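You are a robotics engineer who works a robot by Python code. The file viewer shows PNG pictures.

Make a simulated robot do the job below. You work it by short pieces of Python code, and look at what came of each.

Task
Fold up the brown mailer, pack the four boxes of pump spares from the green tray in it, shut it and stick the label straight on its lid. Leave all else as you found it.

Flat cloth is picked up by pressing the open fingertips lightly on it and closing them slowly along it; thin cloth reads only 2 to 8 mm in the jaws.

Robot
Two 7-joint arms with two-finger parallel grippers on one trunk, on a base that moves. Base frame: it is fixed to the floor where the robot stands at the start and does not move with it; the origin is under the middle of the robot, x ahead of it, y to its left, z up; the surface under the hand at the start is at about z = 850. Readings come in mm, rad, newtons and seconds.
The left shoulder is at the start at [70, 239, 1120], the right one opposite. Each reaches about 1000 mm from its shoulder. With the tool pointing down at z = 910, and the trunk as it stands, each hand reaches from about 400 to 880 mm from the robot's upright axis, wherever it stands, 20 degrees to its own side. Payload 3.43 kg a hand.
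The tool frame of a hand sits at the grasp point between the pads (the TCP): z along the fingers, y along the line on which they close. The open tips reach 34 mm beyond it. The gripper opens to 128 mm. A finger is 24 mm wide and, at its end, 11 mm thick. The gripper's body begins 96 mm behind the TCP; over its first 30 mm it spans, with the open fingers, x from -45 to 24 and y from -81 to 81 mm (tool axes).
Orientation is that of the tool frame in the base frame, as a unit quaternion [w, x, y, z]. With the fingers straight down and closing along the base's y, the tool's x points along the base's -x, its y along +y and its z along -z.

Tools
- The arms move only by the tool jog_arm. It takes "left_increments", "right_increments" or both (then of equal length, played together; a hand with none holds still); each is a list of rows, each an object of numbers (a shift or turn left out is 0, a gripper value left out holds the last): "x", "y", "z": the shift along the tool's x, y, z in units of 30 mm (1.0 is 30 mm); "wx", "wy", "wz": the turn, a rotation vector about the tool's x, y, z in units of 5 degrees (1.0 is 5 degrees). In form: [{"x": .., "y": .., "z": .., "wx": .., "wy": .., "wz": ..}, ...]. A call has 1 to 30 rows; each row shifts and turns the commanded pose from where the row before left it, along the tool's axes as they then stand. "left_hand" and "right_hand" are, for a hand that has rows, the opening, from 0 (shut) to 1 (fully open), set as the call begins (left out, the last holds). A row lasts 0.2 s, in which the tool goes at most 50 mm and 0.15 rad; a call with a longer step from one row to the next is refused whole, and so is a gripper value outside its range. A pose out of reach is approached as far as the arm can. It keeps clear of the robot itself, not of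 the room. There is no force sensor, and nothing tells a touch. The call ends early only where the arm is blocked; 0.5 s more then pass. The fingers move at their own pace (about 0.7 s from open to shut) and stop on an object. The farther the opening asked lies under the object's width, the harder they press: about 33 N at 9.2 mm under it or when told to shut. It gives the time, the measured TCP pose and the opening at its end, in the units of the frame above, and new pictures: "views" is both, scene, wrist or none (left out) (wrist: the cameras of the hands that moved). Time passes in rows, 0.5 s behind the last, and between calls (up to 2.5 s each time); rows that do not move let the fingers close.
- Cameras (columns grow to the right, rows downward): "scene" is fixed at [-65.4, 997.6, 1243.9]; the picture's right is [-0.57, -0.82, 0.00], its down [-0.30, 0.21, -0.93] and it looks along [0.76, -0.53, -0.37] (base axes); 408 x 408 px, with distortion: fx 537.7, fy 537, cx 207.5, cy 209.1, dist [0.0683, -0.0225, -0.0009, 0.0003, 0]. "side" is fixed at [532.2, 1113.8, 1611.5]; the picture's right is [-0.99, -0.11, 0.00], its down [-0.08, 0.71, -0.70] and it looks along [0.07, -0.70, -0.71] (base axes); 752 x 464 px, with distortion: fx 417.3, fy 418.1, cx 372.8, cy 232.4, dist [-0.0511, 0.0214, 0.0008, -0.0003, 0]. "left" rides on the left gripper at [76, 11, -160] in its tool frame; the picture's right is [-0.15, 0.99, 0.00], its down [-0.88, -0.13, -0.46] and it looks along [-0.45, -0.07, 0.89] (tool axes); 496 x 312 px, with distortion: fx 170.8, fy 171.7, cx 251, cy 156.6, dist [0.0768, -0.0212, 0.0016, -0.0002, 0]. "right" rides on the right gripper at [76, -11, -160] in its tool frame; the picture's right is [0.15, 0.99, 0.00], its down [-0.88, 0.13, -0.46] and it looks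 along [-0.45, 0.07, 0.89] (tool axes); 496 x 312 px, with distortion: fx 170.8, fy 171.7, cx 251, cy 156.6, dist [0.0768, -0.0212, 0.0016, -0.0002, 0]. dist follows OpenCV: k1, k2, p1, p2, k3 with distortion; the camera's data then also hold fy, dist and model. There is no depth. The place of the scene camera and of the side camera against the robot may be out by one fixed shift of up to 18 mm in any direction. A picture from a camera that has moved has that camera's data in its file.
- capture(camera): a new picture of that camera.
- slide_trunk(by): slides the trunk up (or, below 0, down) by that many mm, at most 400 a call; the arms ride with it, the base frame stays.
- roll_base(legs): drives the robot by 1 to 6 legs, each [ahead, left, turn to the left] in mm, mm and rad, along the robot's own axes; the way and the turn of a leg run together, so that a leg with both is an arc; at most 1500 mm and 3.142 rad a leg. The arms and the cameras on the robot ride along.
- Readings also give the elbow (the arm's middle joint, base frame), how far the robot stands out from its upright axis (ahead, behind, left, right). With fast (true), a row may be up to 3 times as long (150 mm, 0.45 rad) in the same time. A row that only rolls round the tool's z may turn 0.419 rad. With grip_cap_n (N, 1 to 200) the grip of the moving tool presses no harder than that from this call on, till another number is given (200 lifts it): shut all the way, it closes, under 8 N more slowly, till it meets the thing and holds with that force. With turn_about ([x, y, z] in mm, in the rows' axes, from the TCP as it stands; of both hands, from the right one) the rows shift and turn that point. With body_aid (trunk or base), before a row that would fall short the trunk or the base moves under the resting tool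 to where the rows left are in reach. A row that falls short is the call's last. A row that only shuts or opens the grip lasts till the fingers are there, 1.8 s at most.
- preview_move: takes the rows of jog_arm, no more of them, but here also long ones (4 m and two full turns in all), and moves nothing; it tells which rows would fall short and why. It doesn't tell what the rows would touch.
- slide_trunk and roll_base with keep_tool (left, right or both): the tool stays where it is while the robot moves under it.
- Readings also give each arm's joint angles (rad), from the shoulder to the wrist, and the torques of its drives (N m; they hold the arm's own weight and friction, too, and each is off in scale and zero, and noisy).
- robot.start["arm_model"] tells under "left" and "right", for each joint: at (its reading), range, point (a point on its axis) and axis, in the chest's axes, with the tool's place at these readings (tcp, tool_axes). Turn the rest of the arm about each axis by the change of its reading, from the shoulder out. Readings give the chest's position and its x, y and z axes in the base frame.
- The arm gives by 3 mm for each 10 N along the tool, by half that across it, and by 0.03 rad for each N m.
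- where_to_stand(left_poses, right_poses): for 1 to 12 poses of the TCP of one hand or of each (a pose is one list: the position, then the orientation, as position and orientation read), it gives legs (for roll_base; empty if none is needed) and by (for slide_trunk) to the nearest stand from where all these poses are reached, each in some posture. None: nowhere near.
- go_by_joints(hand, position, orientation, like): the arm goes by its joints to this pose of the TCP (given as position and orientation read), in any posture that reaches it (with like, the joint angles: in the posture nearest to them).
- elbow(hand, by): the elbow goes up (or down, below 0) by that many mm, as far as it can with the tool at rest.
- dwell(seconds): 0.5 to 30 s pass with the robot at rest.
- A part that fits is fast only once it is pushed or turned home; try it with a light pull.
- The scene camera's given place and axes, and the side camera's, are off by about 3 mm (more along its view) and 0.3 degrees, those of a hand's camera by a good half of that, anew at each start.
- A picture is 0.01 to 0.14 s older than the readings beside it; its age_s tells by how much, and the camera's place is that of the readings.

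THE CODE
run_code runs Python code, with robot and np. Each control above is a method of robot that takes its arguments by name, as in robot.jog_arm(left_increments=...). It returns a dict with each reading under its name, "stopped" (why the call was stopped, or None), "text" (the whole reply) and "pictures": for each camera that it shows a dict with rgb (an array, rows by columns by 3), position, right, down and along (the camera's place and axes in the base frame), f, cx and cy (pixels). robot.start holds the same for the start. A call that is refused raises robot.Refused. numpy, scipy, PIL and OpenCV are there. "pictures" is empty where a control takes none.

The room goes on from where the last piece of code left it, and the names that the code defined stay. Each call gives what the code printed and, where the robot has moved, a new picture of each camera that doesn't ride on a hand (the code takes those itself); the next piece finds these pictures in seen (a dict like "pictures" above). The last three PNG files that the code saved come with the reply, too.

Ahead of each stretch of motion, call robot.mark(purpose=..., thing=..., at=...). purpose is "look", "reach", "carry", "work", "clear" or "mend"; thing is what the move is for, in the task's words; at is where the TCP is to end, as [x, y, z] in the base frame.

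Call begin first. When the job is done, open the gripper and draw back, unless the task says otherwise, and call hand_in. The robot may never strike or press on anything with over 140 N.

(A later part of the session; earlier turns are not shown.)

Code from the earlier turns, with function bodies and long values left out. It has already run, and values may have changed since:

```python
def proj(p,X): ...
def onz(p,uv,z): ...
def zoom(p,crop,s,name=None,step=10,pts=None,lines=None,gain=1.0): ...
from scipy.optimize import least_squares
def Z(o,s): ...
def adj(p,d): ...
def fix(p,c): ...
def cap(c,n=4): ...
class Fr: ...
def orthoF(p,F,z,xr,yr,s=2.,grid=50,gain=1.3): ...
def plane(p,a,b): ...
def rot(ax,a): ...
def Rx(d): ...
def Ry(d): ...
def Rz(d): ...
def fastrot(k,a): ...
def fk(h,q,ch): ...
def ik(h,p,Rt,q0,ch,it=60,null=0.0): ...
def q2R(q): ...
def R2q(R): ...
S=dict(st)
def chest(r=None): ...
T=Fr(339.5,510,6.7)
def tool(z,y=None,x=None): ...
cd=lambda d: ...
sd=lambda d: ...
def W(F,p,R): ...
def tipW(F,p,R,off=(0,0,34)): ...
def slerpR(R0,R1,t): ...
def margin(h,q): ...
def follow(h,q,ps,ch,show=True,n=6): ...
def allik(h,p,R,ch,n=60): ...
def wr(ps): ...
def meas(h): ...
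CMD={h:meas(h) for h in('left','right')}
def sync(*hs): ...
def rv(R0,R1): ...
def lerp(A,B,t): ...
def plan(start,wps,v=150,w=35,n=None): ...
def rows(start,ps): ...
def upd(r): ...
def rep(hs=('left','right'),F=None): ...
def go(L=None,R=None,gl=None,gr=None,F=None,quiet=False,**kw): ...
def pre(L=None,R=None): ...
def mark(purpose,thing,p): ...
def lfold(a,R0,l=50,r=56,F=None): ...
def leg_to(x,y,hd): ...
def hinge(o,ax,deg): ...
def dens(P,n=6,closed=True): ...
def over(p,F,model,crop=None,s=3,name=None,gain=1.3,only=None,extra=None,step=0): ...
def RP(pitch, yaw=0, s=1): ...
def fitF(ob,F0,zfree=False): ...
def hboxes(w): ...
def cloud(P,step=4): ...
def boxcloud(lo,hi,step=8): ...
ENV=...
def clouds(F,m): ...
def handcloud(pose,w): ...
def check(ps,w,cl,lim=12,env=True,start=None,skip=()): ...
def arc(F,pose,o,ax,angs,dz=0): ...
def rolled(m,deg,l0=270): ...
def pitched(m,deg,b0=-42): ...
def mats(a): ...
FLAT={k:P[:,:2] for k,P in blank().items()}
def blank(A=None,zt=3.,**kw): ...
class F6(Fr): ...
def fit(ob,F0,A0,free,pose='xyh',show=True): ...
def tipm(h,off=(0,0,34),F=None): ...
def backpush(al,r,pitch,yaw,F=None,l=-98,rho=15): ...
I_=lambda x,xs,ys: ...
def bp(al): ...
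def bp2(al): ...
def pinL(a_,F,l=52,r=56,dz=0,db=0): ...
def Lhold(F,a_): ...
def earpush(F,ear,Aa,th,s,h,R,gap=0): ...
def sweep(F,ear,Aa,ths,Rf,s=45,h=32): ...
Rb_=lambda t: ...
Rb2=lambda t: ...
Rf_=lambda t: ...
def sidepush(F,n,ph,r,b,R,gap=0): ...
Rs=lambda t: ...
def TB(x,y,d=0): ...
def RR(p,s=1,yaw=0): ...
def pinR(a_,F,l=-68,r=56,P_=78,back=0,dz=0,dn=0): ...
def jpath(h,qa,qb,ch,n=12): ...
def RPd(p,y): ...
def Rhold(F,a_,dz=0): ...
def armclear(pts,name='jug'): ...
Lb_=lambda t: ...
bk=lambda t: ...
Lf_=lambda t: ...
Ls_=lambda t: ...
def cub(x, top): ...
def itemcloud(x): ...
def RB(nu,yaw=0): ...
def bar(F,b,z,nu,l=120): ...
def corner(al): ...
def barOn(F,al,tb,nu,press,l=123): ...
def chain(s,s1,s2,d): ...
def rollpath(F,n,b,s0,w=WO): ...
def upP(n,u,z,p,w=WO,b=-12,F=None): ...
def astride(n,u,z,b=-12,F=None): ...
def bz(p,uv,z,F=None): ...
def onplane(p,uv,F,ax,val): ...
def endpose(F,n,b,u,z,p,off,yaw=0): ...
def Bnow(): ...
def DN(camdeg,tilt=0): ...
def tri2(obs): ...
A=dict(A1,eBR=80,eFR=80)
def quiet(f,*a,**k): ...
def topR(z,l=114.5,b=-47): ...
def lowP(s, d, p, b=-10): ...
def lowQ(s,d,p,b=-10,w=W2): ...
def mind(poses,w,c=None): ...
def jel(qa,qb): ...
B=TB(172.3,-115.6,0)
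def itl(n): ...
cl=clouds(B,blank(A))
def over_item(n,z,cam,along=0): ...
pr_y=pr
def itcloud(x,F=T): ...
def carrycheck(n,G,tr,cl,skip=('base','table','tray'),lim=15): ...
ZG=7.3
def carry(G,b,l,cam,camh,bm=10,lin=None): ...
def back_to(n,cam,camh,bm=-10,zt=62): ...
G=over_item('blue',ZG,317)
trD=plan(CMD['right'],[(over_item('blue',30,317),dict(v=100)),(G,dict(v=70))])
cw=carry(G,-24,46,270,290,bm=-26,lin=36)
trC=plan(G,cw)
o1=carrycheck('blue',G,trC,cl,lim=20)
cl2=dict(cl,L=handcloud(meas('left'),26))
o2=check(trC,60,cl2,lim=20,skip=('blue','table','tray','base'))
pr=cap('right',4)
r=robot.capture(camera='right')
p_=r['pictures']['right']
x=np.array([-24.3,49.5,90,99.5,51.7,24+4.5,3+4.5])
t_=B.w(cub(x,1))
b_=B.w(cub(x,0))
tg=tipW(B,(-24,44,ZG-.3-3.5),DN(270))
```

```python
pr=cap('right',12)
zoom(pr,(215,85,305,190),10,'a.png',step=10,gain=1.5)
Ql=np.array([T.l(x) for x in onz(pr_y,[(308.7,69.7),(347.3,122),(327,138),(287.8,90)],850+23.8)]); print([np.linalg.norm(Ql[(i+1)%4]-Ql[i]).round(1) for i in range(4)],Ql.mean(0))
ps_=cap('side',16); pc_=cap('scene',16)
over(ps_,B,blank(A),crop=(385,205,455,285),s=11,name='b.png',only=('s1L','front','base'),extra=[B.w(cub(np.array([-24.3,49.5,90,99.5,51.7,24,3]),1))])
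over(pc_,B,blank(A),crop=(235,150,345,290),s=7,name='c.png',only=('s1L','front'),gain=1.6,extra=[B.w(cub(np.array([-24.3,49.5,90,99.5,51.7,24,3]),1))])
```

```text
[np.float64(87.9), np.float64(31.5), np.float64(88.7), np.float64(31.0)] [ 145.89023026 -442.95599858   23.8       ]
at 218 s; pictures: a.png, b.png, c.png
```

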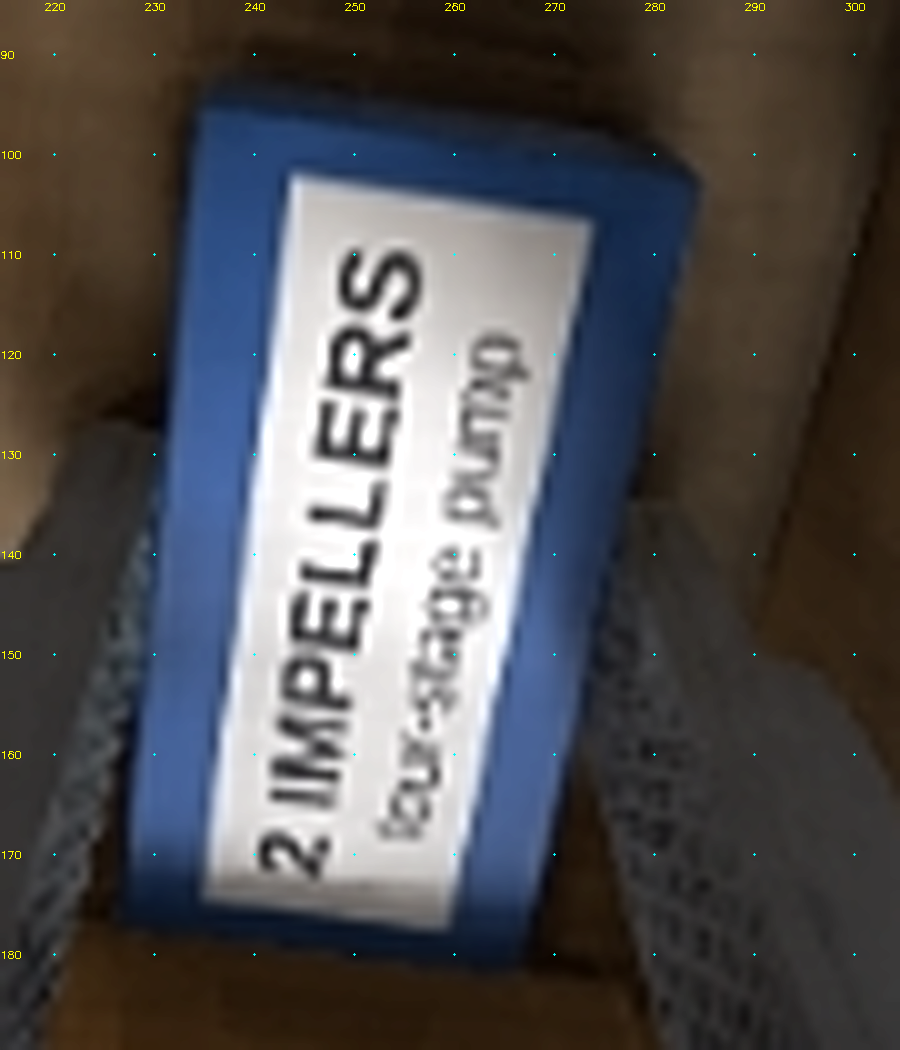

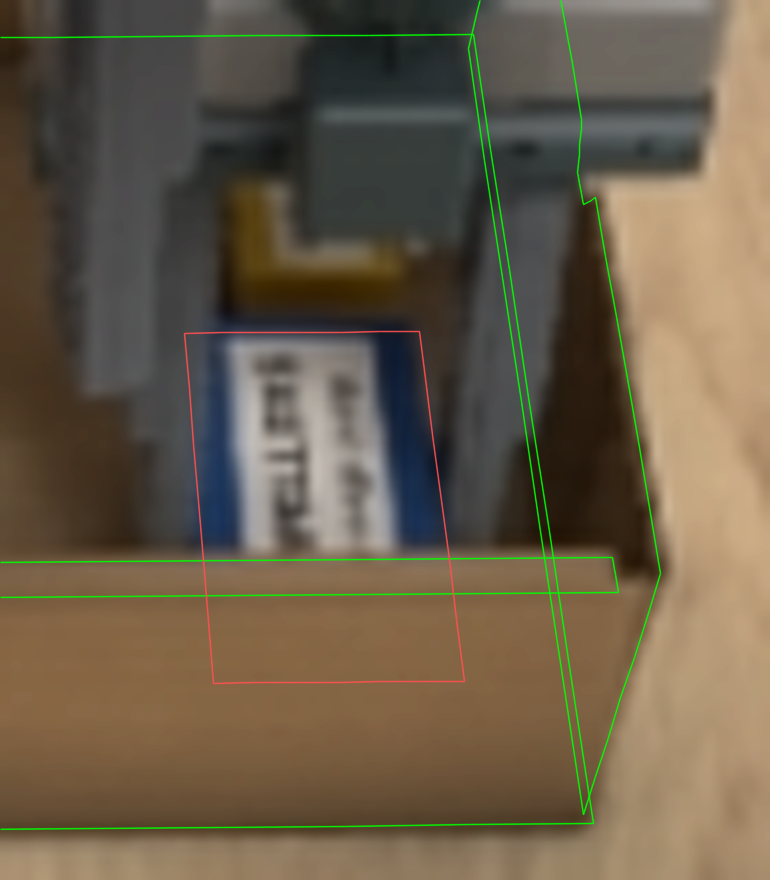

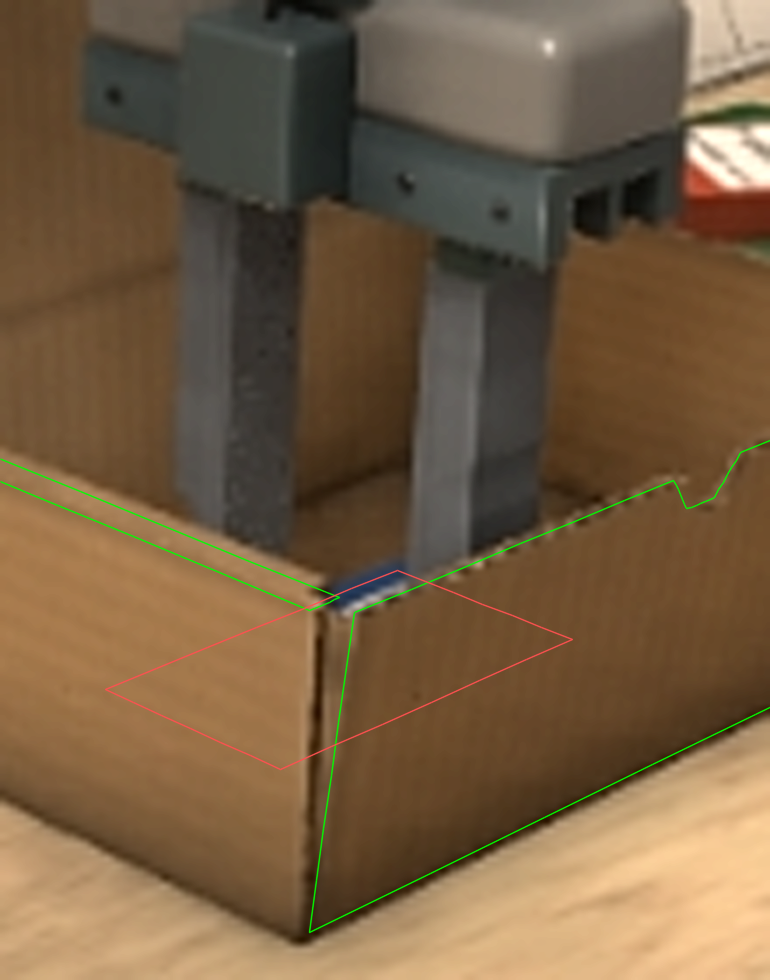

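```python
uv=np.array([(243.6,102.1),(273.8,106.6),(259.3,177.7),(234.8,174.5)])
def lab(x,Lg=88.3,Wd=31.25): return B.w(np.array([[Wd/2,-Lg/2,0],[-Wd/2,-Lg/2,0],[-Wd/2,Lg/2,0],[Wd/2,Lg/2,0]])@(Rz(x[3])@Rx(x[4])).T+x[:3])
s_=least_squares(lambda x:(proj(pr,lab(x))-uv).ravel(),[-24,49,26,0,0]); print(s_.x.round(1),s_.fun.round(1))
s_=least_squares(lambda x:(proj(pr,lab(np.r_[x,0]))-uv).ravel(),[-24,49,26,0]); print(s_.x.round(1),s_.fun.round(1))
# yellow label for reference, same picture
zoom(pr,(235,0,320,90),10,'a.png',step=10,gain=1.5)
Qy=np.array([T.l(x) for x in onz(pr_y,[(247.6,105.6),(263.4,108),(256,149.6),(242,147.3)],850+16.4)]); print([np.linalg.norm(Qy[(i+1)%4]-Qy[i]).round(1) for i in range(4)])
ch=chest(); print(np.array(S['chest position']))
for h in('left','right'): print(h,[T.l(x).round(0).tolist() for x in fk(h,np.array(S[h+'_joint angles']),ch)[2 if False else 3 if False else 2][[1,3,5]]], T.l(fk(h,np.array(S[h+'_joint angles']),ch)[0]).round(1))
zoom(ps_,(330,0,752,330),3,'b.png',step=0,gain=1.3)
```

```text
[-25.3  48.9  24.1   0.2  -0.7] [ 0.  -0.1 -0.   0.1  0.  -0.1 -0.   0.1]
[-25.3  49.1  23.3   0.2] [ 0.1 -0.1 -0.1  0.   0.  -0.  -0.   0.1]
[np.float64(21.7), np.float64(62.5), np.float64(21.7), np.float64(61.8)]
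[ -64.2  337.5 1360.6]
left [[-355.0, 112.0, 511.0], [6.0, 346.0, 519.0], [226.0, 89.0, 508.0]] [225.5  89.5 272.3]
right [[-355.0, -367.0, 511.0], [18.0, -380.0, 300.0], [145.0, -67.0, 284.0]] [145.5 -67.4  48.5]
at 218 s; pictures: a.png, b.png
```

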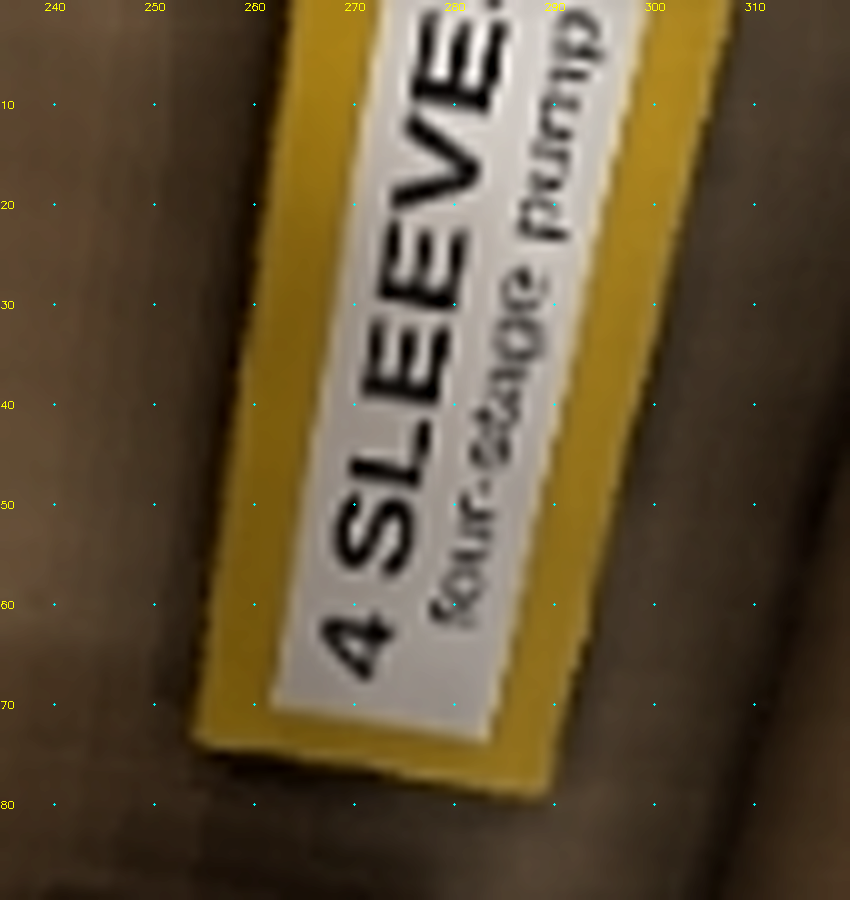

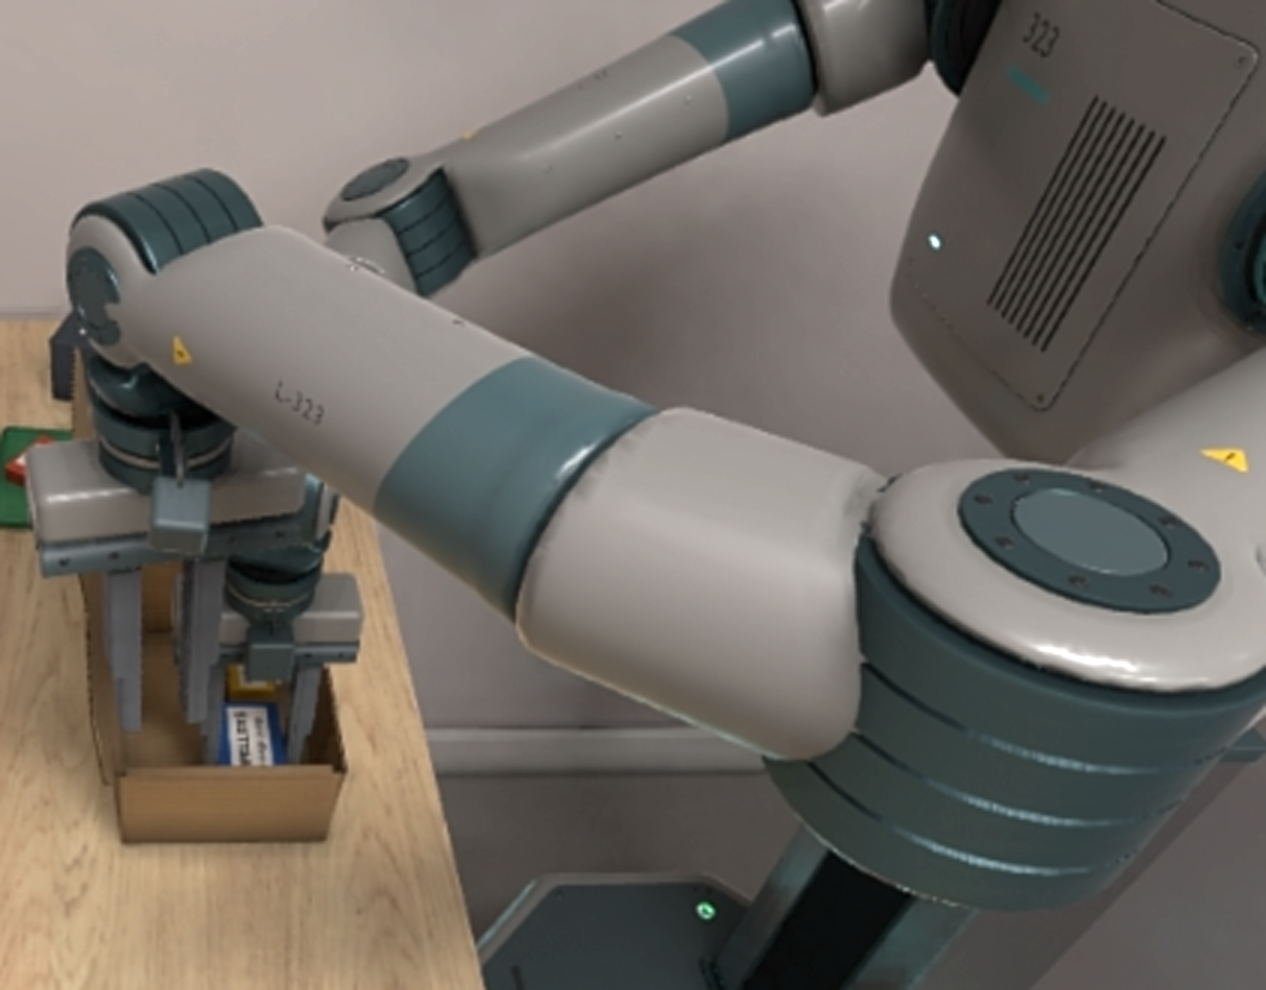

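```python
ENV['blue']=itcloud(np.array([-25,49,90,99.5,51.7,24,3]),B)
st=tipW(B,(-24,46,12),DN(270))
Gw=over_item('white',ZG,186.7,along=5)
wp=[(tipW(B,(-24,46,100),DN(268)),dict(v=170,w=40,r=15)),(tipW(B,(-8,-190,106),DN(218)),dict(v=220,w=40,r=30)),(over_item('white',62,186.7,along=5),dict(v=190,w=40))]
trB=[st]+plan(st,wp); print(len(trB))
out=check(trB,60,cl2,lim=20,skip=('table','tray','base')); assert min(v_[0] for v_ in out.values())>2.5
mark('reach','white box of pump spares',Gw)
go(R=trB,gr=60/128,F=T)
pr=cap('right',4); zoom(pr,(130,40,400,230),3,'a.png',step=0,gain=1.3,lines=[proj(pr,dens(itl(n)[:4])) for n in ('white','red')])
ps_=cap('side',8); over(ps_,B,blank(A),crop=(355,175,455,285),s=8,name='b.png',only=('s1L','s1R','front','base'))
trD=plan(CMD['right'],[(over_item('white',32,186.7,along=5),dict(v=100)),(Gw,dict(v=70))])
out=check(trD,60,cl,lim=15,skip=('table','tray'))
```

```text
16
close: {'tip+/blue': (3.1, 0.5), 'tip-/blue': (5.1, 0.5), 'tip+/front': (11.5, 0.5), 'fin+/front': (8.8, 0.5)}
t 222.1 rows 16
right tcp [ 229.  -479.1   96.6] dev [-0.8 -1.3  0.6] [0.2 0.1 0.2] grip 60.8 q [ 0.98  0.76 -1.06  1.46  1.15 -1.6   0.46] elbow [ -76. -642.  341.]
close: {'tip+/white': (12.1, 4), 'tip-/white': (12.1, 2)}
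at 222 s; pictures: scene, side, a.png, b.png
```

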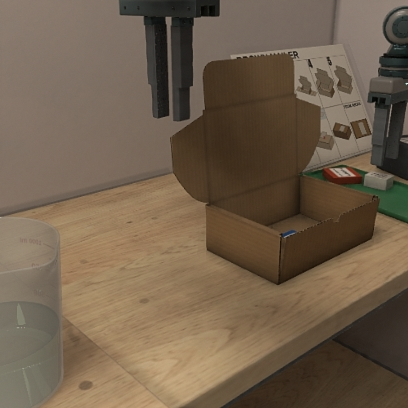

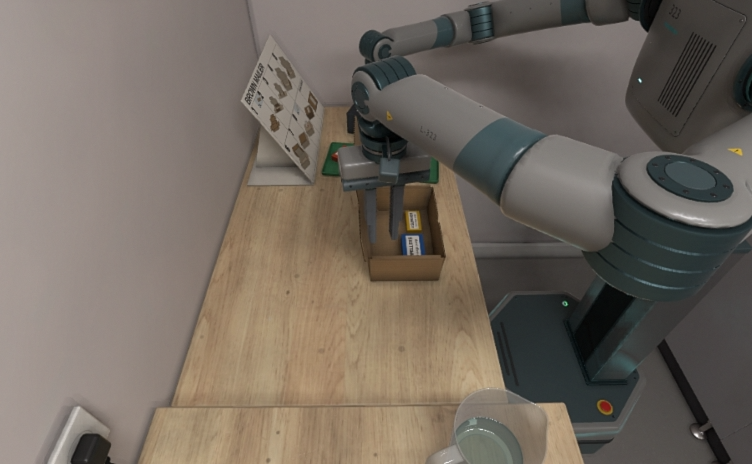

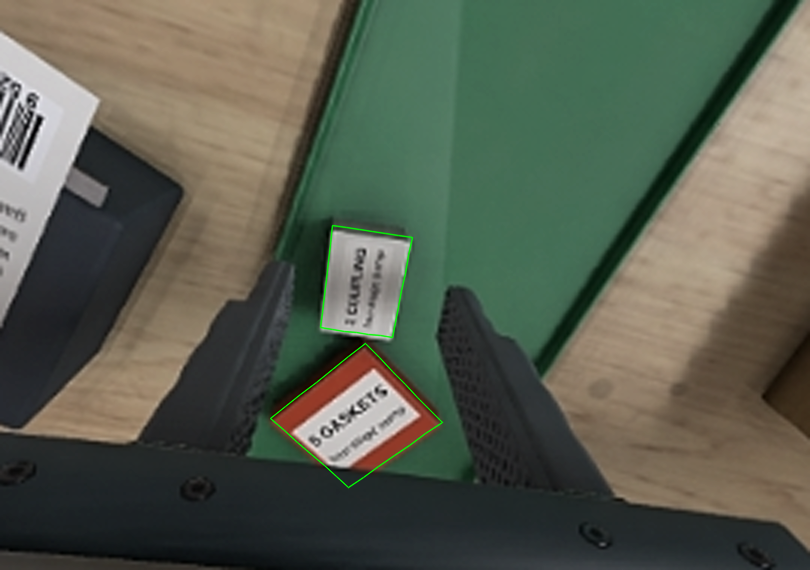

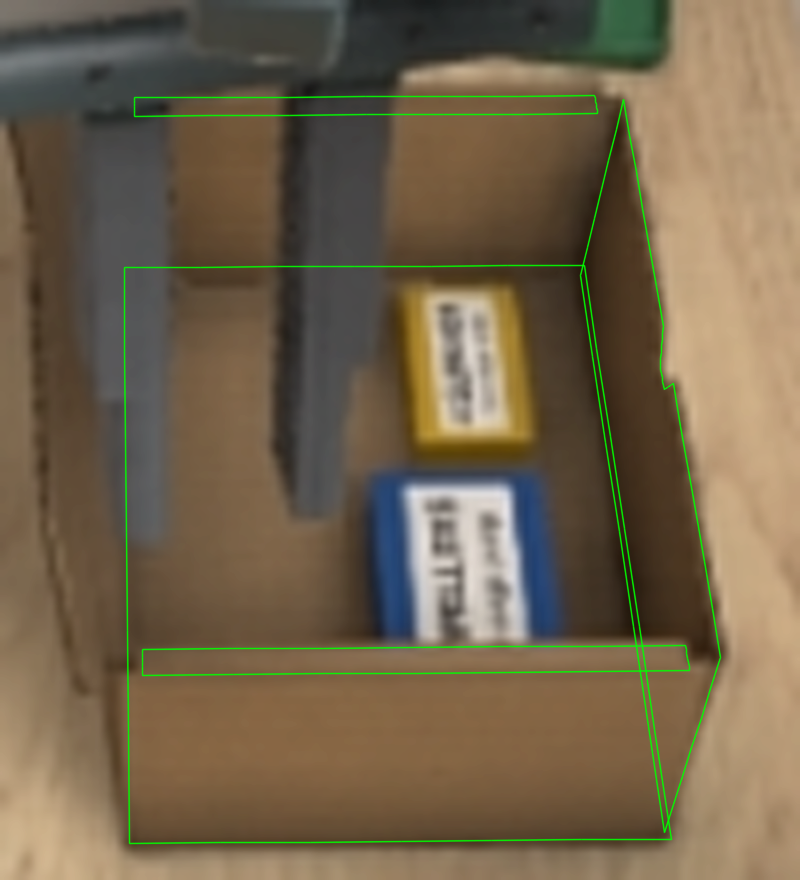

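```python
pr_w=cap('right',12)
rim=np.array([T.l(x) for x in onz(pr_y,[(270,41.5),(320,49.5),(360,57)],853)]); print('rim foot',rim.round(0))
tr_=ENV['tray']; tl_=np.array([T.l(x) for x in tr_]); print(tl_.min(0),tl_.max(0))
rimc=tr_[tl_[:,2]>9]; print(len(rimc))
out=check(trD,54,dict(cl,rim=rimc),lim=15,skip=('table','tray'))
cw=carry(Gw,27.5,46,180,183,bm=15,lin=40); trC=plan(Gw,cw); print(len(trC))
o1=carrycheck('white',Gw,trC,cl,lim=20); o2=check(trC,50,cl2,lim=25,skip=('white','table','tray','base'))
```

```text
rim foot [[ 213. -513.    3.]
 [ 152. -506.    3.]
 [ 101. -499.    3.]]
[  35.69573332 -553.99761311    0.        ] [ 390.81162121 -340.87471104   12.        ]
946
close: {'tip+/white': (9.1, 4), 'tip-/white': (9.1, 2), 'tip+/rim': (-4.7, 4), 'tip-/rim': (-3.7, 4)}
17
item close: {'blue': (np.float64(6.9), np.float64(14.7)), 'red': (np.float64(10.1), np.float64(0.0)), 'back': (np.float64(17.5), np.float64(15.7))}
close: {'sbox/tuck': (19.1, 12), 'sbox/lid': (11.2, 16), 'tip+/blue': (14.7, 16), 'tip-/blue': (14.7, 16), 'fin+/s1L': (23.0, 16), 'wrist/lid': (22.9, 16), 'fin+/s2L': (24.5, 16)}
at 222 s; pictures: none, as the robot has not moved
```

```python
ZW=14.5
Gw=over_item('white',ZW,186.7,along=4); Gw=(Gw[0]+T.R@[0,1,0],Gw[1])
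trD=plan(CMD['right'],[(Gw,dict(v=80))])
go(R=trD,gr=50/128,F=T)
go(R=[CMD['right']],gr=(35.8-10)/128,F=T)
assert 32<S['right_grip_width']<38
g=B.l(Gw[0])
cw=[(W(B,g+[0,0,30],B.R.T@Gw[1]),dict(v=110,w=40,r=15)),(tipW(B,(12,-195,108),DN(183)),dict(v=220,w=40,r=25)),(tipW(B,(26,38,108),DN(180)),dict(v=220,w=40,r=14)),(tipW(B,(28,46,42),DN(180)),dict(v=150,w=40)),(tipW(B,(28,46,ZW+.3),DN(180)),dict(v=60))]
trC=plan(Gw,cw)
o1=carrycheck('white',Gw,trC,cl,lim=20); o2=check(trC,50,cl2,lim=20,skip=('white','table','tray','base'))
assert min([v_[0] for v_ in list(o1.values())+list(o2.values())])>5
mark('carry','white box of pump spares',trC[-1])
go(R=trC,F=B)
pr=cap('right',4); zoom(pr,(100,10,420,230),3,'a.png',step=0,gain=1.5)
```

```text
t 223.6 rows 5
right tcp [ 230.6 -477.5   47.9] dev [-0.2 -0.8 -0.6] [0.2 0.2 0.2] grip 50.7 q [ 0.93  0.72 -1.07  1.39  1.11 -1.52  0.43] elbow [ -74. -627.  320.]
t 224.1 rows 1
right tcp [ 230.8 -477.3   47.9] dev [ 0.1 -0.6 -0.6] [0.2 0.2 0.2] grip 34.3 q [ 0.93  0.72 -1.07  1.39  1.11 -1.52  0.43] elbow [ -73. -629.  318.]
item close: {'blue': (np.float64(6.1), np.float64(13.3)), 'red': (np.float64(10.0), np.float64(0.0)), 'back': (np.float64(18.2), np.float64(15.7)), 'eBR': (np.float64(19.9), np.float64(7.0)), 'sR': (np.float64(19.2), np.float64(6.3)), 's2R': (np.float64(19.2), np.float64(6.7))}
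close: {'sbox/lid': (11.5, 16), 'sbox/tuck': (18.6, 14), 'tip+/blue': (15.1, 15), 'tip-/blue': (15.1, 15)}
t 228.9 rows 17
right tcp [26.2 45.3 49. ] dev [-1.8 -0.7  0.2] [-0.2  0.   0.2] grip 34.3 q [ 1.02  0.05 -1.28  1.24  0.96 -1.61  1.09] elbow [  16. -357.  290.]
at 229 s; pictures: scene, side, a.png
```

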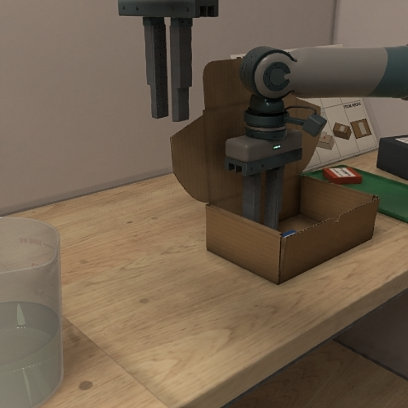

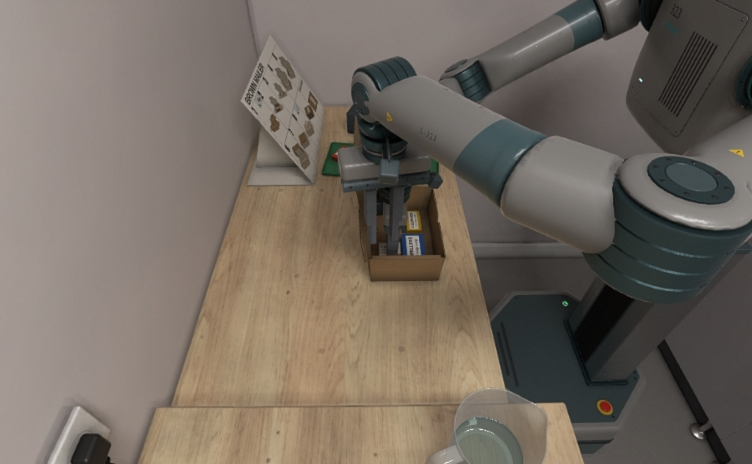

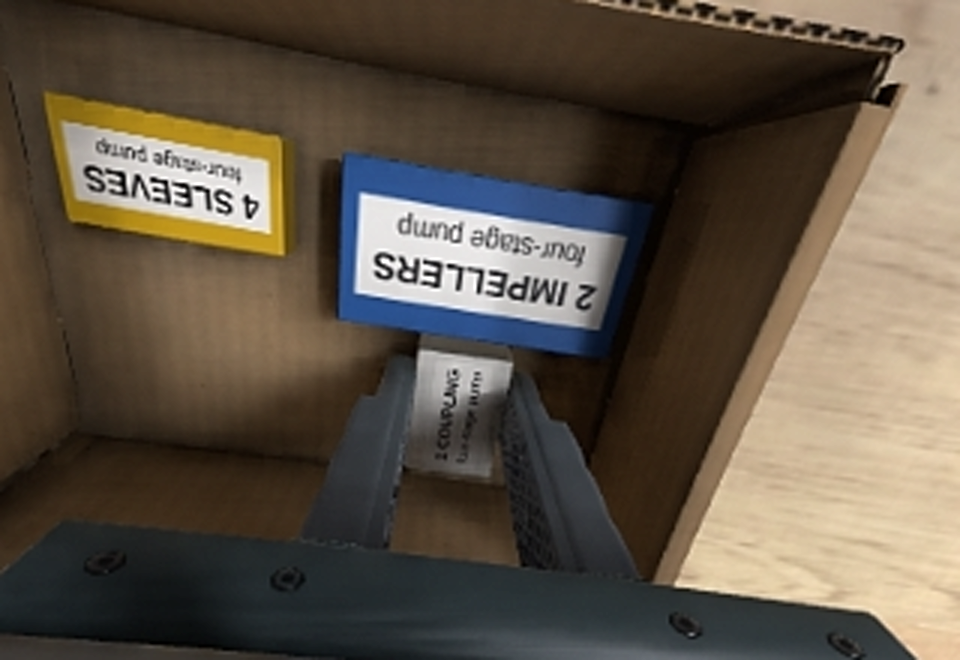

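```python
ENV['white']=itcloud(np.array([30.3,45.3,0,50,35.8,26.7,3]),B)
Gr=over_item('red',ZG,146.5,along=2)
wp=[(tipW(B,(26,44,102),DN(180)),dict(v=170,w=40,r=15)),(tipW(B,(20,-195,106),DN(172)),dict(v=220,w=40,r=25)),(tipW(B,(85,-300,90),DN(156)),dict(v=220,w=40,r=30)),(over_item('red',55,146.5,along=2),dict(v=170,w=40))]
trB=[CMD['right']]+plan(CMD['right'],wp); print(len(trB))
out=check(trB,50,cl2,lim=20,skip=('table','tray','base')); assert min(v_[0] for v_ in out.values())>5
mark('reach','red box of pump spares',Gr)
go(R=trB,gr=50/128,F=T)
pr_r=pr=cap('right',12); zoom(pr,(60,20,400,230),3,'a.png',step=0,gain=1.3,lines=[proj(pr,dens(itl(n)[:4])) for n in ('red',)])
trD=plan(CMD['right'],[(over_item('red',26,146.5,along=2),dict(v=90)),(Gr,dict(v=70))])
out=check(trD,82,cl,lim=25,skip=('table','tray'))
```

```text
16
close: {'tip+/blue': (15.0, 0.5), 'tip-/blue': (15.0, 0.5), 'tip+/white': (7.6, 0.5), 'tip-/white': (6.6, 0.5), 'sbox/lid': (12.4, 0.5), 'sbox/tuck': (18.8, 0.5)}
t 233.3 rows 16
right tcp [ 313.  -459.    89.7] dev [-0.6 -0.5  0.7] [-0.3  0.1  0.3] grip 50.3 q [ 1.07  0.54 -1.03  1.07  1.07 -1.58  0.98] elbow [ -15. -564.  344.]
close: {'tip+/red': (8.5, 4), 'tip-/red': (8.5, 4)}
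at 233 s; pictures: scene, side, a.png
```

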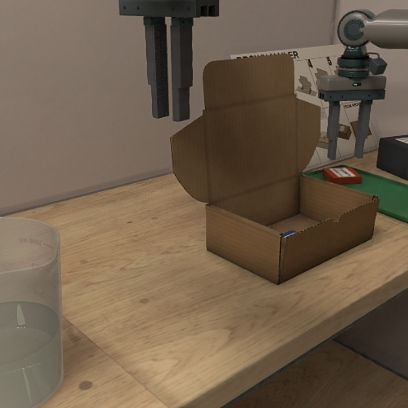

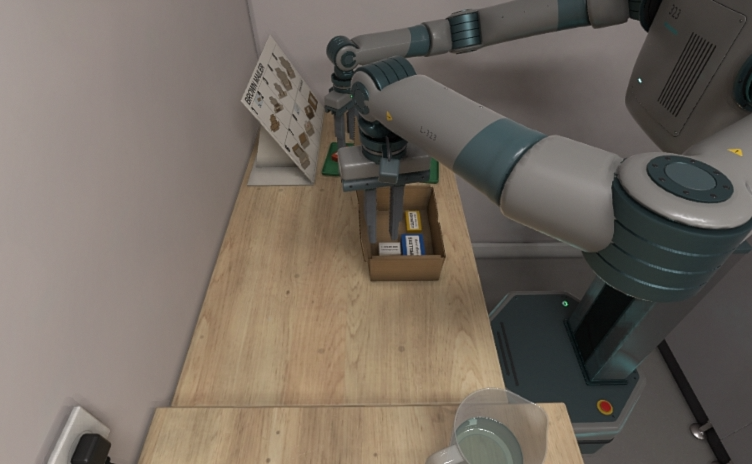

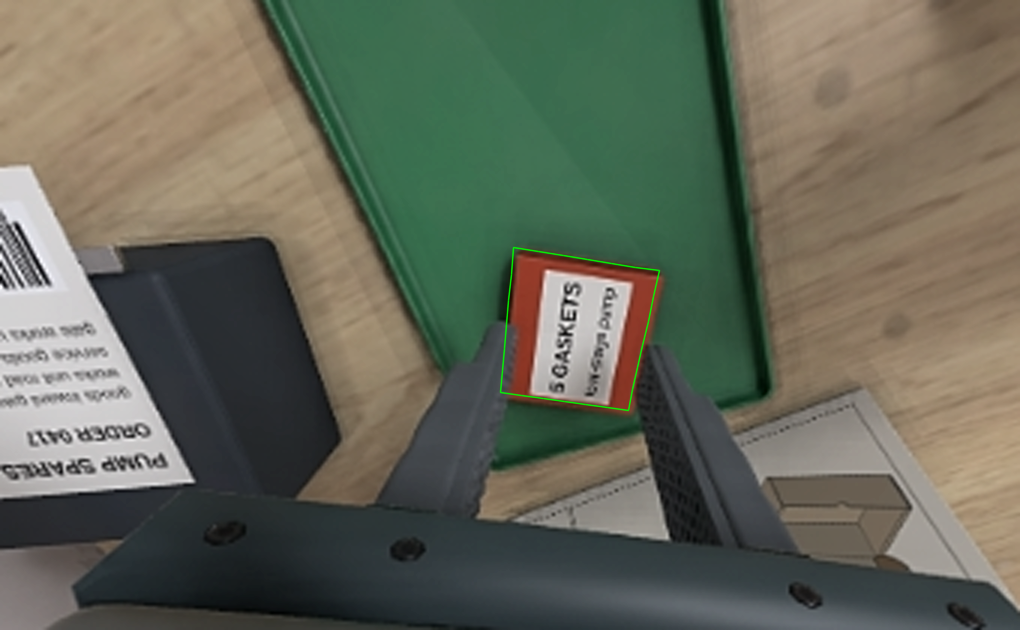

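```python
Gr=(Gr[0]+T.R@[1,.5,0],Gr[1])
trD=plan(CMD['right'],[(over_item('red',26,146.5,along=2),dict(v=80)),(Gr,dict(v=70))])
g=B.l(Gr[0])
cw=[(W(B,g+[0,0,32],B.R.T@Gr[1]),dict(v=110,w=40,r=15)),(tipW(B,(70,-290,85),DN(160)),dict(v=210,w=40,r=30)),(tipW(B,(18,-195,104),DN(176)),dict(v=210,w=40,r=25)),(tipW(B,(24,-56,104),DN(180)),dict(v=210,w=40,r=14)),(tipW(B,(28,-50,34),DN(180)),dict(v=150,w=40)),(tipW(B,(28,-50,ZG-.2),DN(180)),dict(v=60))]
trC=plan(Gr,cw); print(len(trC))
o1=carrycheck('red',Gr,trC,cl,lim=20); o2=check(trC,74,cl2,lim=20,skip=('red','table','tray','base'))
assert min([v_[0] for v_ in list(o1.values())+list(o2.values())])>5
go(R=trD,gr=82/128,F=T)
go(R=[CMD['right']],gr=(65-9)/128,F=T)
assert 61<S['right_grip_width']<68
mark('carry','red box of pump spares',trC[-1])
go(R=trC,F=B)
pr=cap('right',4); zoom(pr,(100,10,420,230),3,'a.png',step=0,gain=1.5)
```

```text
16
item close: {'blue': (np.float64(17.8), np.float64(12.7)), 'yellow': (np.float64(7.6), np.float64(13.3)), 'back': (np.float64(10.6), np.float64(14.7)), 's2R': (np.float64(18.9), np.float64(9.0))}
close: {'tip-/eBR': (13.3, 10.5), 'tip-/s1R': (9.5, 10.5), 'tip-/s2R': (10.7, 10.5), 'tip-/sR': (16.7, 10.5), 'sbox/lid': (10.7, 15), 'sbox/tuck': (18.6, 13), 'fin-/eBR': (10.8, 12), 'fin-/sR': (14.3, 12), 'fin-/s1R': (6.8, 12), 'fin-/s2R': (8.3, 12), 'tip+/blue': (15.2, 13)}
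t 234.8 rows 5
right tcp [ 315.1 -456.    41.1] dev [ 0.4  2.  -0.2] [-0.3  0.2  0.3] grip 82.5 q [ 1.04  0.5  -1.07  0.96  1.07 -1.48  0.94] elbow [  -9. -546.  327.]
t 235.5 rows 1
right tcp [ 314.9 -456.4   41.1] dev [ 0.3  1.6 -0.2] [-0.  -0.1  0.3] grip 63.9 q [ 1.04  0.5  -1.07  0.96  1.07 -1.48  0.94] elbow [ -13. -550.  325.]
t 239.1 rows 16
right tcp [ 27.1 -48.3  47.1] dev [-0.9  1.7  6. ] [-0.  -0.6  0.1] grip 63.9 q [ 0.99  0.25 -1.25  1.41  0.98 -1.61  1.05] elbow [   3. -445.  288.]
at 239 s; pictures: scene, side, a.png
```

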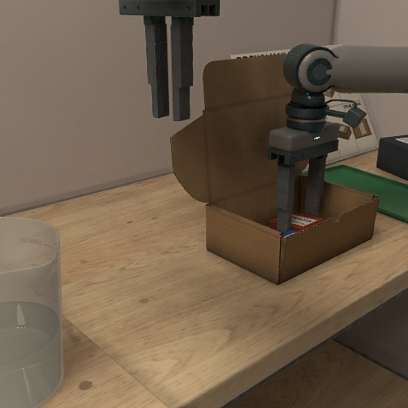

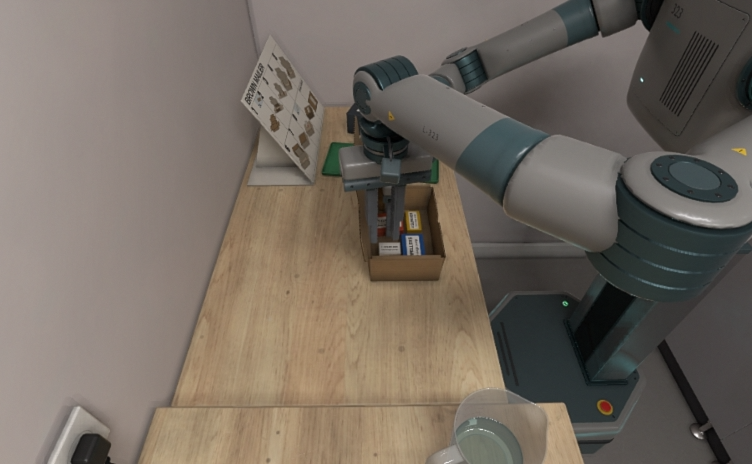

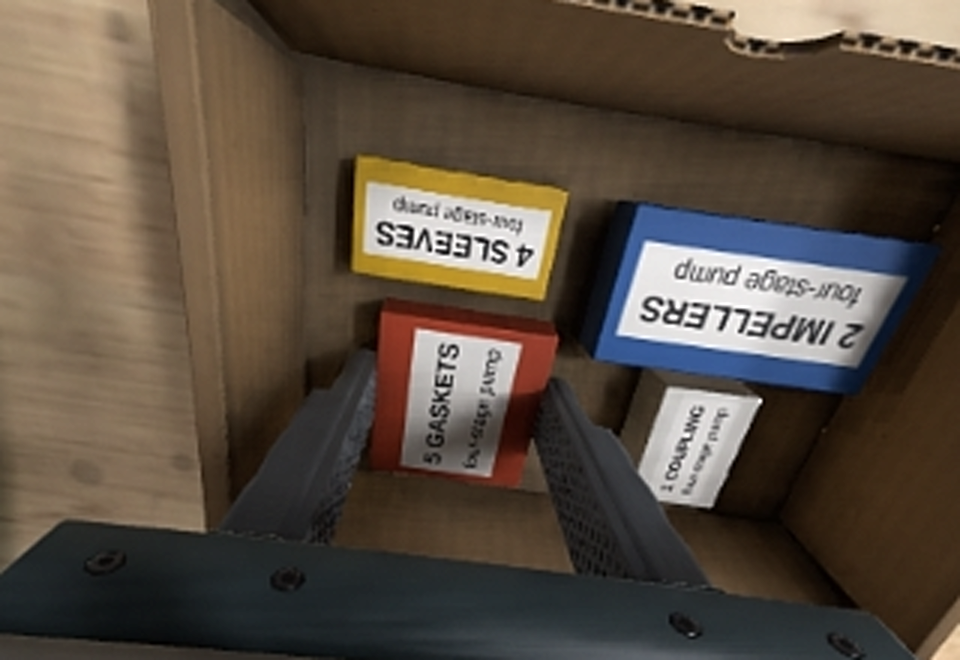

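```python
pr=cap('right',12)
zoom(pr,(210,55,410,185),7,'a.png',step=10,gain=1.5)
print(np.array(S['chest position']),S['trunk travel left (down, up)']); rep(F=B); print(S['right_joint torques'])
pc_=cap('scene',16)
over(pc_,B,blank(A),crop=(235,110,375,290),s=6,name='c.png',only=('s1L','s1R','front','lid'),gain=1.6,extra=[B.w(cub(np.array([29,-48.3,0,70,65,18,3]),1))])
```

```text
[ -65.3  337.1 1361.1] [-840.0, 100.0]
left tcp [ 56.1 206.4 270. ] dev [1.1 1.4 1. ] [-0.1  0.2  0.4] grip 25.7 q [ 1.6   0.65 -1.62  1.61  1.59 -1.54 -0.43] elbow [  7. 348. 520.]
right tcp [ 27.1 -48.3  47.1] dev [-0.9  1.7  6. ] [-0.  -0.6  0.1] grip 63.9 q [ 0.99  0.25 -1.25  1.41  0.98 -1.61  1.05] elbow [   3. -445.  288.]
[15.97, 1.05, 4.5, 0.5, -0.08, 0.32, -0.07]
at 239 s; pictures: a.png, c.png
```

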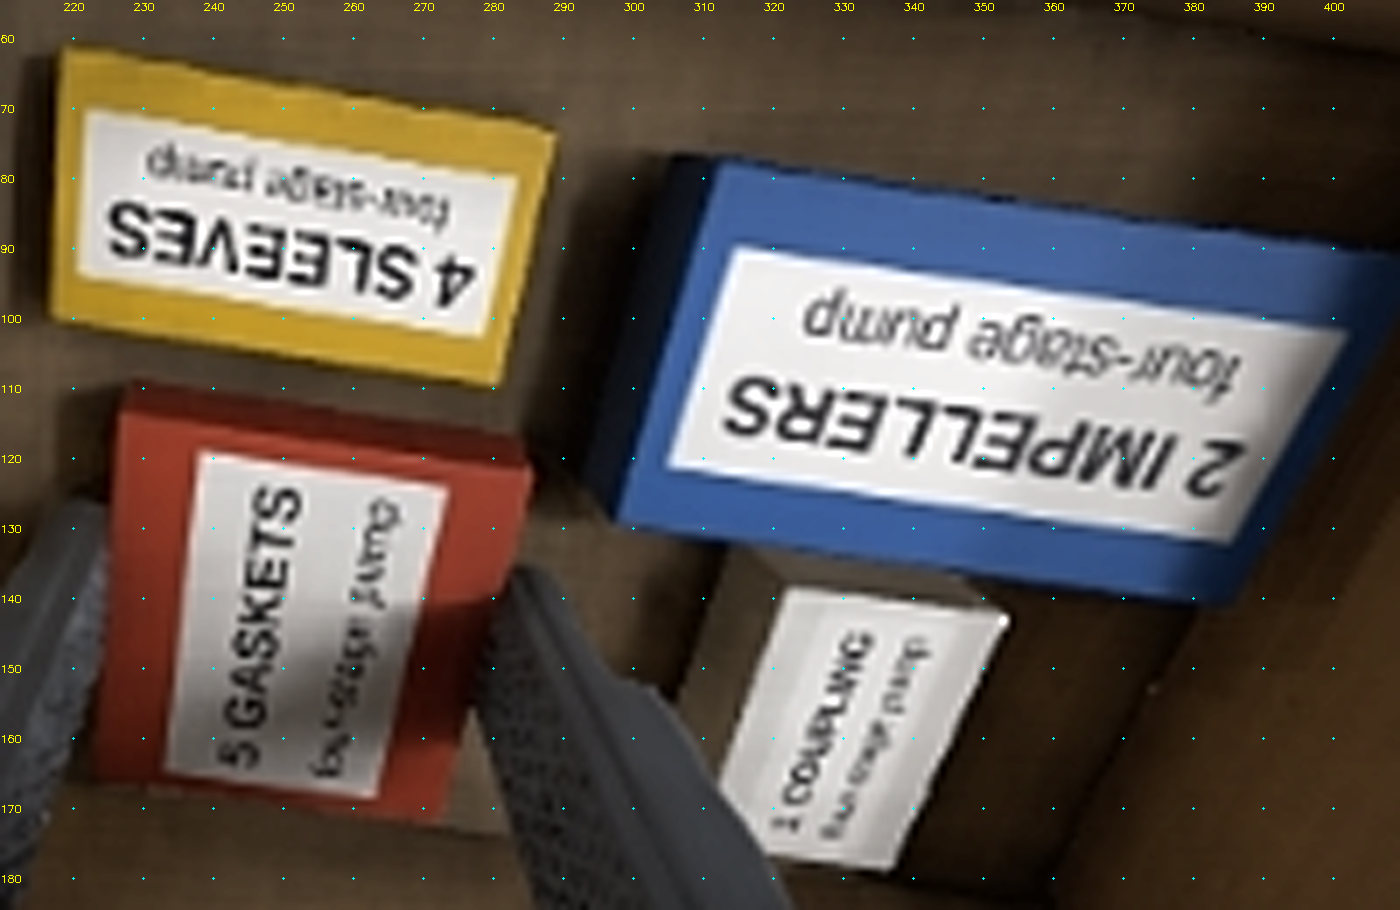

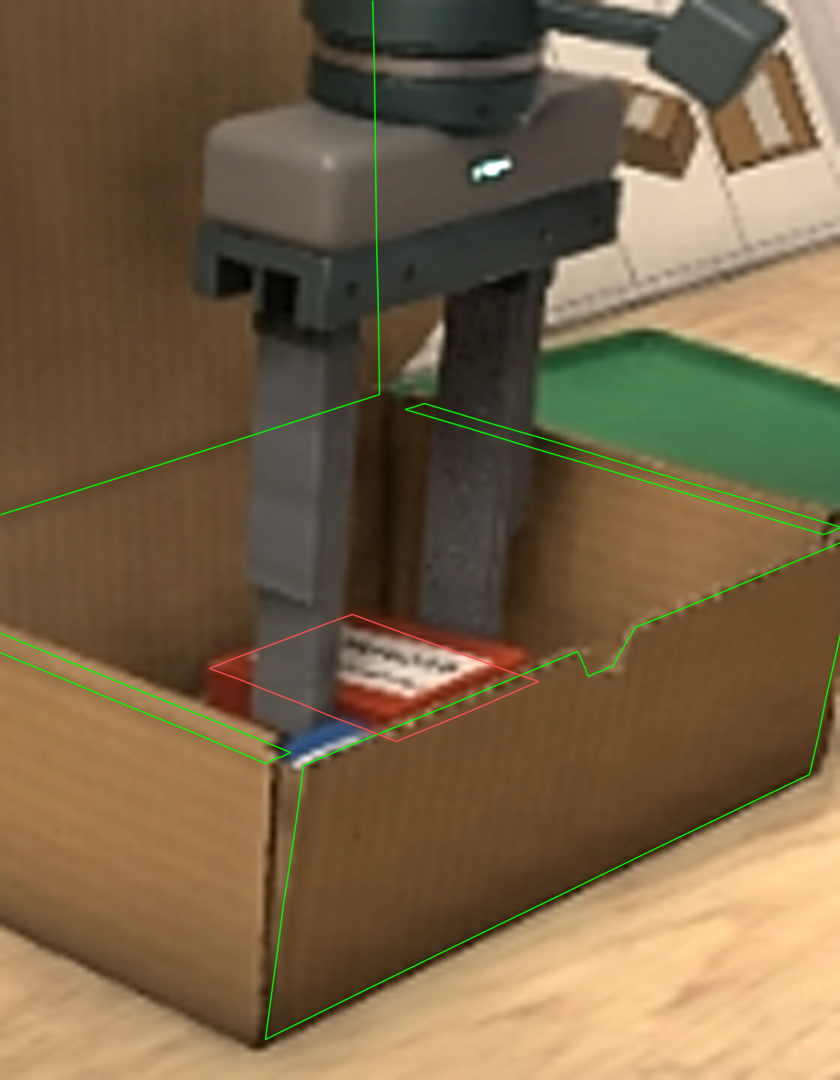

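```python
print(FLAT['tuck'].round(1).tolist()); print(FLAT['wL'].round(1).tolist())
ENV['red']=itcloud(np.array([29,-48.3,0,70,65,18,3]),B)
def Hh(back=None):
    a=A['back'] if back is None else back; return np.array([76.5+77*cd(a),0,1.5+77*sd(a)])
EX=lambda g:np.array([-cd(g),0,sd(g)]); EN=lambda g:np.array([-sd(g),0,-cd(g)]); EL=np.array([0,1.,0])
def wingP(s,g,phi,x=112,d=30,dn=0,back=None):
    w_=s*EL*cd(phi)+EN(g)*sd(phi); nn=-s*EL*sd(phi)+EN(g)*cd(phi)
    return tipW(B,Hh(back)+x*EX(g)+s*109.5*EL+d*w_+dn*nn,tool(-EX(g),x=w_))
def tuckP(g,tau,t0=46,l=-85,dn=0,back=None):
    t_=EX(g)*cd(tau)+EN(g)*sd(tau); nn=-EX(g)*sd(tau)+EN(g)*cd(tau)
    return tipW(B,Hh(back)+148.5*EX(g)+t0*t_+l*EL+dn*nn,tool(EL,x=-t_))
def lidA(g,phi=0,tau=0,back=None):
    a=A['back'] if back is None else back; return dict(A,back=a,lid=180-g-a,wL=phi,wR=phi,tuck=tau)
G0=180-A['back']-A['lid']; print(G0,Hh())
st=tipW(B,(28,-49,12),DN(180))
preR=wingP(-1,G0,0,x=152); preL=wingP(1,G0,0,x=152)
wp=[(tipW(B,(26,-50,104),DN(180)),dict(v=170,w=40,r=15)),(tipW(B,(8,-140,185),DN(222)),dict(v=200,w=40,r=25)),(tipW(B,(55,-148,240),DN(258)),dict(v=160,w=40,r=20)),(preR,dict(v=110,w=30))]
trR=[st]+plan(st,wp); print(len(trR))
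out=check(trR,74,cl2,lim=22,skip=('table','tray','base'))
trL=plan(CMD['left'],[(preL,dict(v=90,w=25))]); check(trL,26,cl,lim=25)
ch=chest(); qR=np.array(S['right_joint angles']); qL=np.array(S['left_joint angles'])
G1=44
def wseq(s): return [wingP(s,G0,0)]+[wingP(s,g,f) for g,f in((92,32),(85,64),(76,95),(60,95),(G1,92))]
oR=follow('right',qR,[w_[0] for w_ in wp]+wseq(-1),ch); oL=follow('left',qL,[preL]+wseq(1),ch); print([armclear(x[3]) for x in oL])
o2=follow('right',oR[-1][0],[wingP(-1,G1,92,x=150),tuckP(G1,0,l=-135),tuckP(G1,0),tuckP(G1,45),tuckP(38,95),tuckP(23,95)],ch)
```

```text
[[302.0, -105.0], [355.0, -104.0], [368.0, -99.0], [373.0, -87.0], [373.0, 87.0], [368.0, 99.0], [355.0, 104.0], [302.0, 105.0]]
[[156.0, 109.5], [160.0, 125.0], [175.0, 147.0], [195.0, 162.0], [218.0, 177.0], [271.0, 177.0], [294.0, 109.5]]
96.28863931337276 [83.86492542  0.         78.14696911]
17
close: {'tip+/blue': (15.0, 0.5), 'tip+/red': (4.0, 0.5), 'tip-/red': (5.5, 0.5), 'sbox/lid': (12.2, 0.5), 'sbox/tuck': (19.0, 1), 'tip-/eBR': (17.2, 2.5), 'fin-/eBR': (11.8, 1), 'tip-/sR': (20.6, 2.5), 'fin-/sR': (15.3, 1), 'fin-/s1R': (7.8, 1), 'tip-/s2R': (14.6, 2.5), 'fin-/s2R': (9.3, 1), 'tip-/s1R': (13.2, 2.5), 'tip-/wR': (19.0, 11)}
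close: {'tip+/wL': (21.6, 4), 'tip-/wL': (20.3, 5), 'tip+/lid': (23.4, 5), 'tip-/lid': (21.6, 5)}
  right 0.0 0.39 [ 1.21  0.3  -1.39  1.51  1.22 -1.62  1.17] elbow [  37. -463.  369.]
  right 0.0 0.4 [ 1.43  0.53 -1.52  1.73  1.45 -1.57  0.46] elbow [  26. -556.  460.]
  right 0.0 0.45 [ 1.59  0.49 -1.6   1.56  1.59 -1.55 -0.3 ] elbow [  36. -542.  517.]
  right 0.0 0.44 [ 1.6   0.35 -1.67  1.21  1.71 -1.57 -0.72] elbow [  56. -486.  520.]
  right 0.0 0.45 [ 1.56  0.36 -1.71  1.22  1.69 -1.51 -0.72] elbow [  56. -487.  501.]
  right 0.0 0.51 [ 1.57  0.42 -1.72  1.43  1.62 -1.45 -0.01] elbow [  47. -514.  508.]
  right 0.0 0.58 [ 1.57  0.47 -1.72  1.65  1.48 -1.39  0.74] elbow [  39. -534.  507.]
  right 0.0 0.62 [ 1.53  0.49 -1.71  1.85  1.25 -1.38  1.49] elbow [  35. -542.  492.]
  right 0.0 0.39 [ 1.45  0.52 -1.78  2.12  0.81 -1.45  1.79] elbow [  26. -554.  458.]
  right 0.0 0.26 [ 1.3   0.51 -1.89  2.25  0.33 -1.62  1.91] elbow [  15. -549.  397.]
  left 0.0 0.44 [ 1.6   0.4  -1.68  1.23  1.71 -1.57 -0.75] elbow [ 51. 249. 523.]
  left 0.0 0.45 [ 1.56  0.41 -1.71  1.25  1.69 -1.51 -0.74] elbow [ 51. 251. 503.]
  left 0.0 0.52 [ 1.57  0.47 -1.72  1.45  1.62 -1.44 -0.04] elbow [ 41. 278. 509.]
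  left 0.0 0.58 [ 1.57  0.53 -1.72  1.68  1.47 -1.39  0.71] elbow [ 32. 298. 507.]
  left 0.0 0.63 [ 1.53  0.55 -1.71  1.88  1.25 -1.38  1.47] elbow [ 26. 308. 491.]
  left 0.0 0.36 [ 1.44  0.59 -1.77  2.15  0.8  -1.44  1.76] elbow [ 15. 323. 457.]
  left 0.0 0.23 [ 1.27  0.58 -1.86  2.28  0.3  -1.6   1.87] elbow [  1. 321. 394.]
[[np.float64(334.0), np.float64(334.0)], [np.float64(315.0), np.float64(315.0)], [np.float64(315.0), np.float64(315.0)], [np.float64(311.0), np.float64(309.0)], [np.float64(294.0), np.float64(293.0)], [np.float64(259.0), np.float64(257.0)], [np.float64(199.0), np.float64(199.0)]]
  right 0.0 0.15 [ 1.32  0.5  -1.87  2.36  0.36 -1.73  1.94] elbow [  19. -546.  405.]
  right 0.0 0.09 [ 1.5   0.83 -2.37  1.62 -2.55 -1.04  2.87] elbow [ -53. -667.  467.]
  right 0.0 0.15 [ 1.5   0.75 -2.37  1.66 -2.45 -0.96  2.79] elbow [ -30. -642.  466.]
  right 0.0 0.24 [ 1.36  0.78 -2.23  1.63 -2.57 -0.93  2.04] elbow [ -47. -651.  424.]
  right 0.0 0.28 [ 1.26  0.71 -2.22  1.47 -2.58 -1.    1.05] elbow [ -38. -628.  389.]
  right 0.0 0.29 [ 1.2   0.67 -2.24  1.39 -2.55 -1.05  0.74] elbow [ -37. -613.  364.]
at 239 s; pictures: none, as the robot has not moved
```

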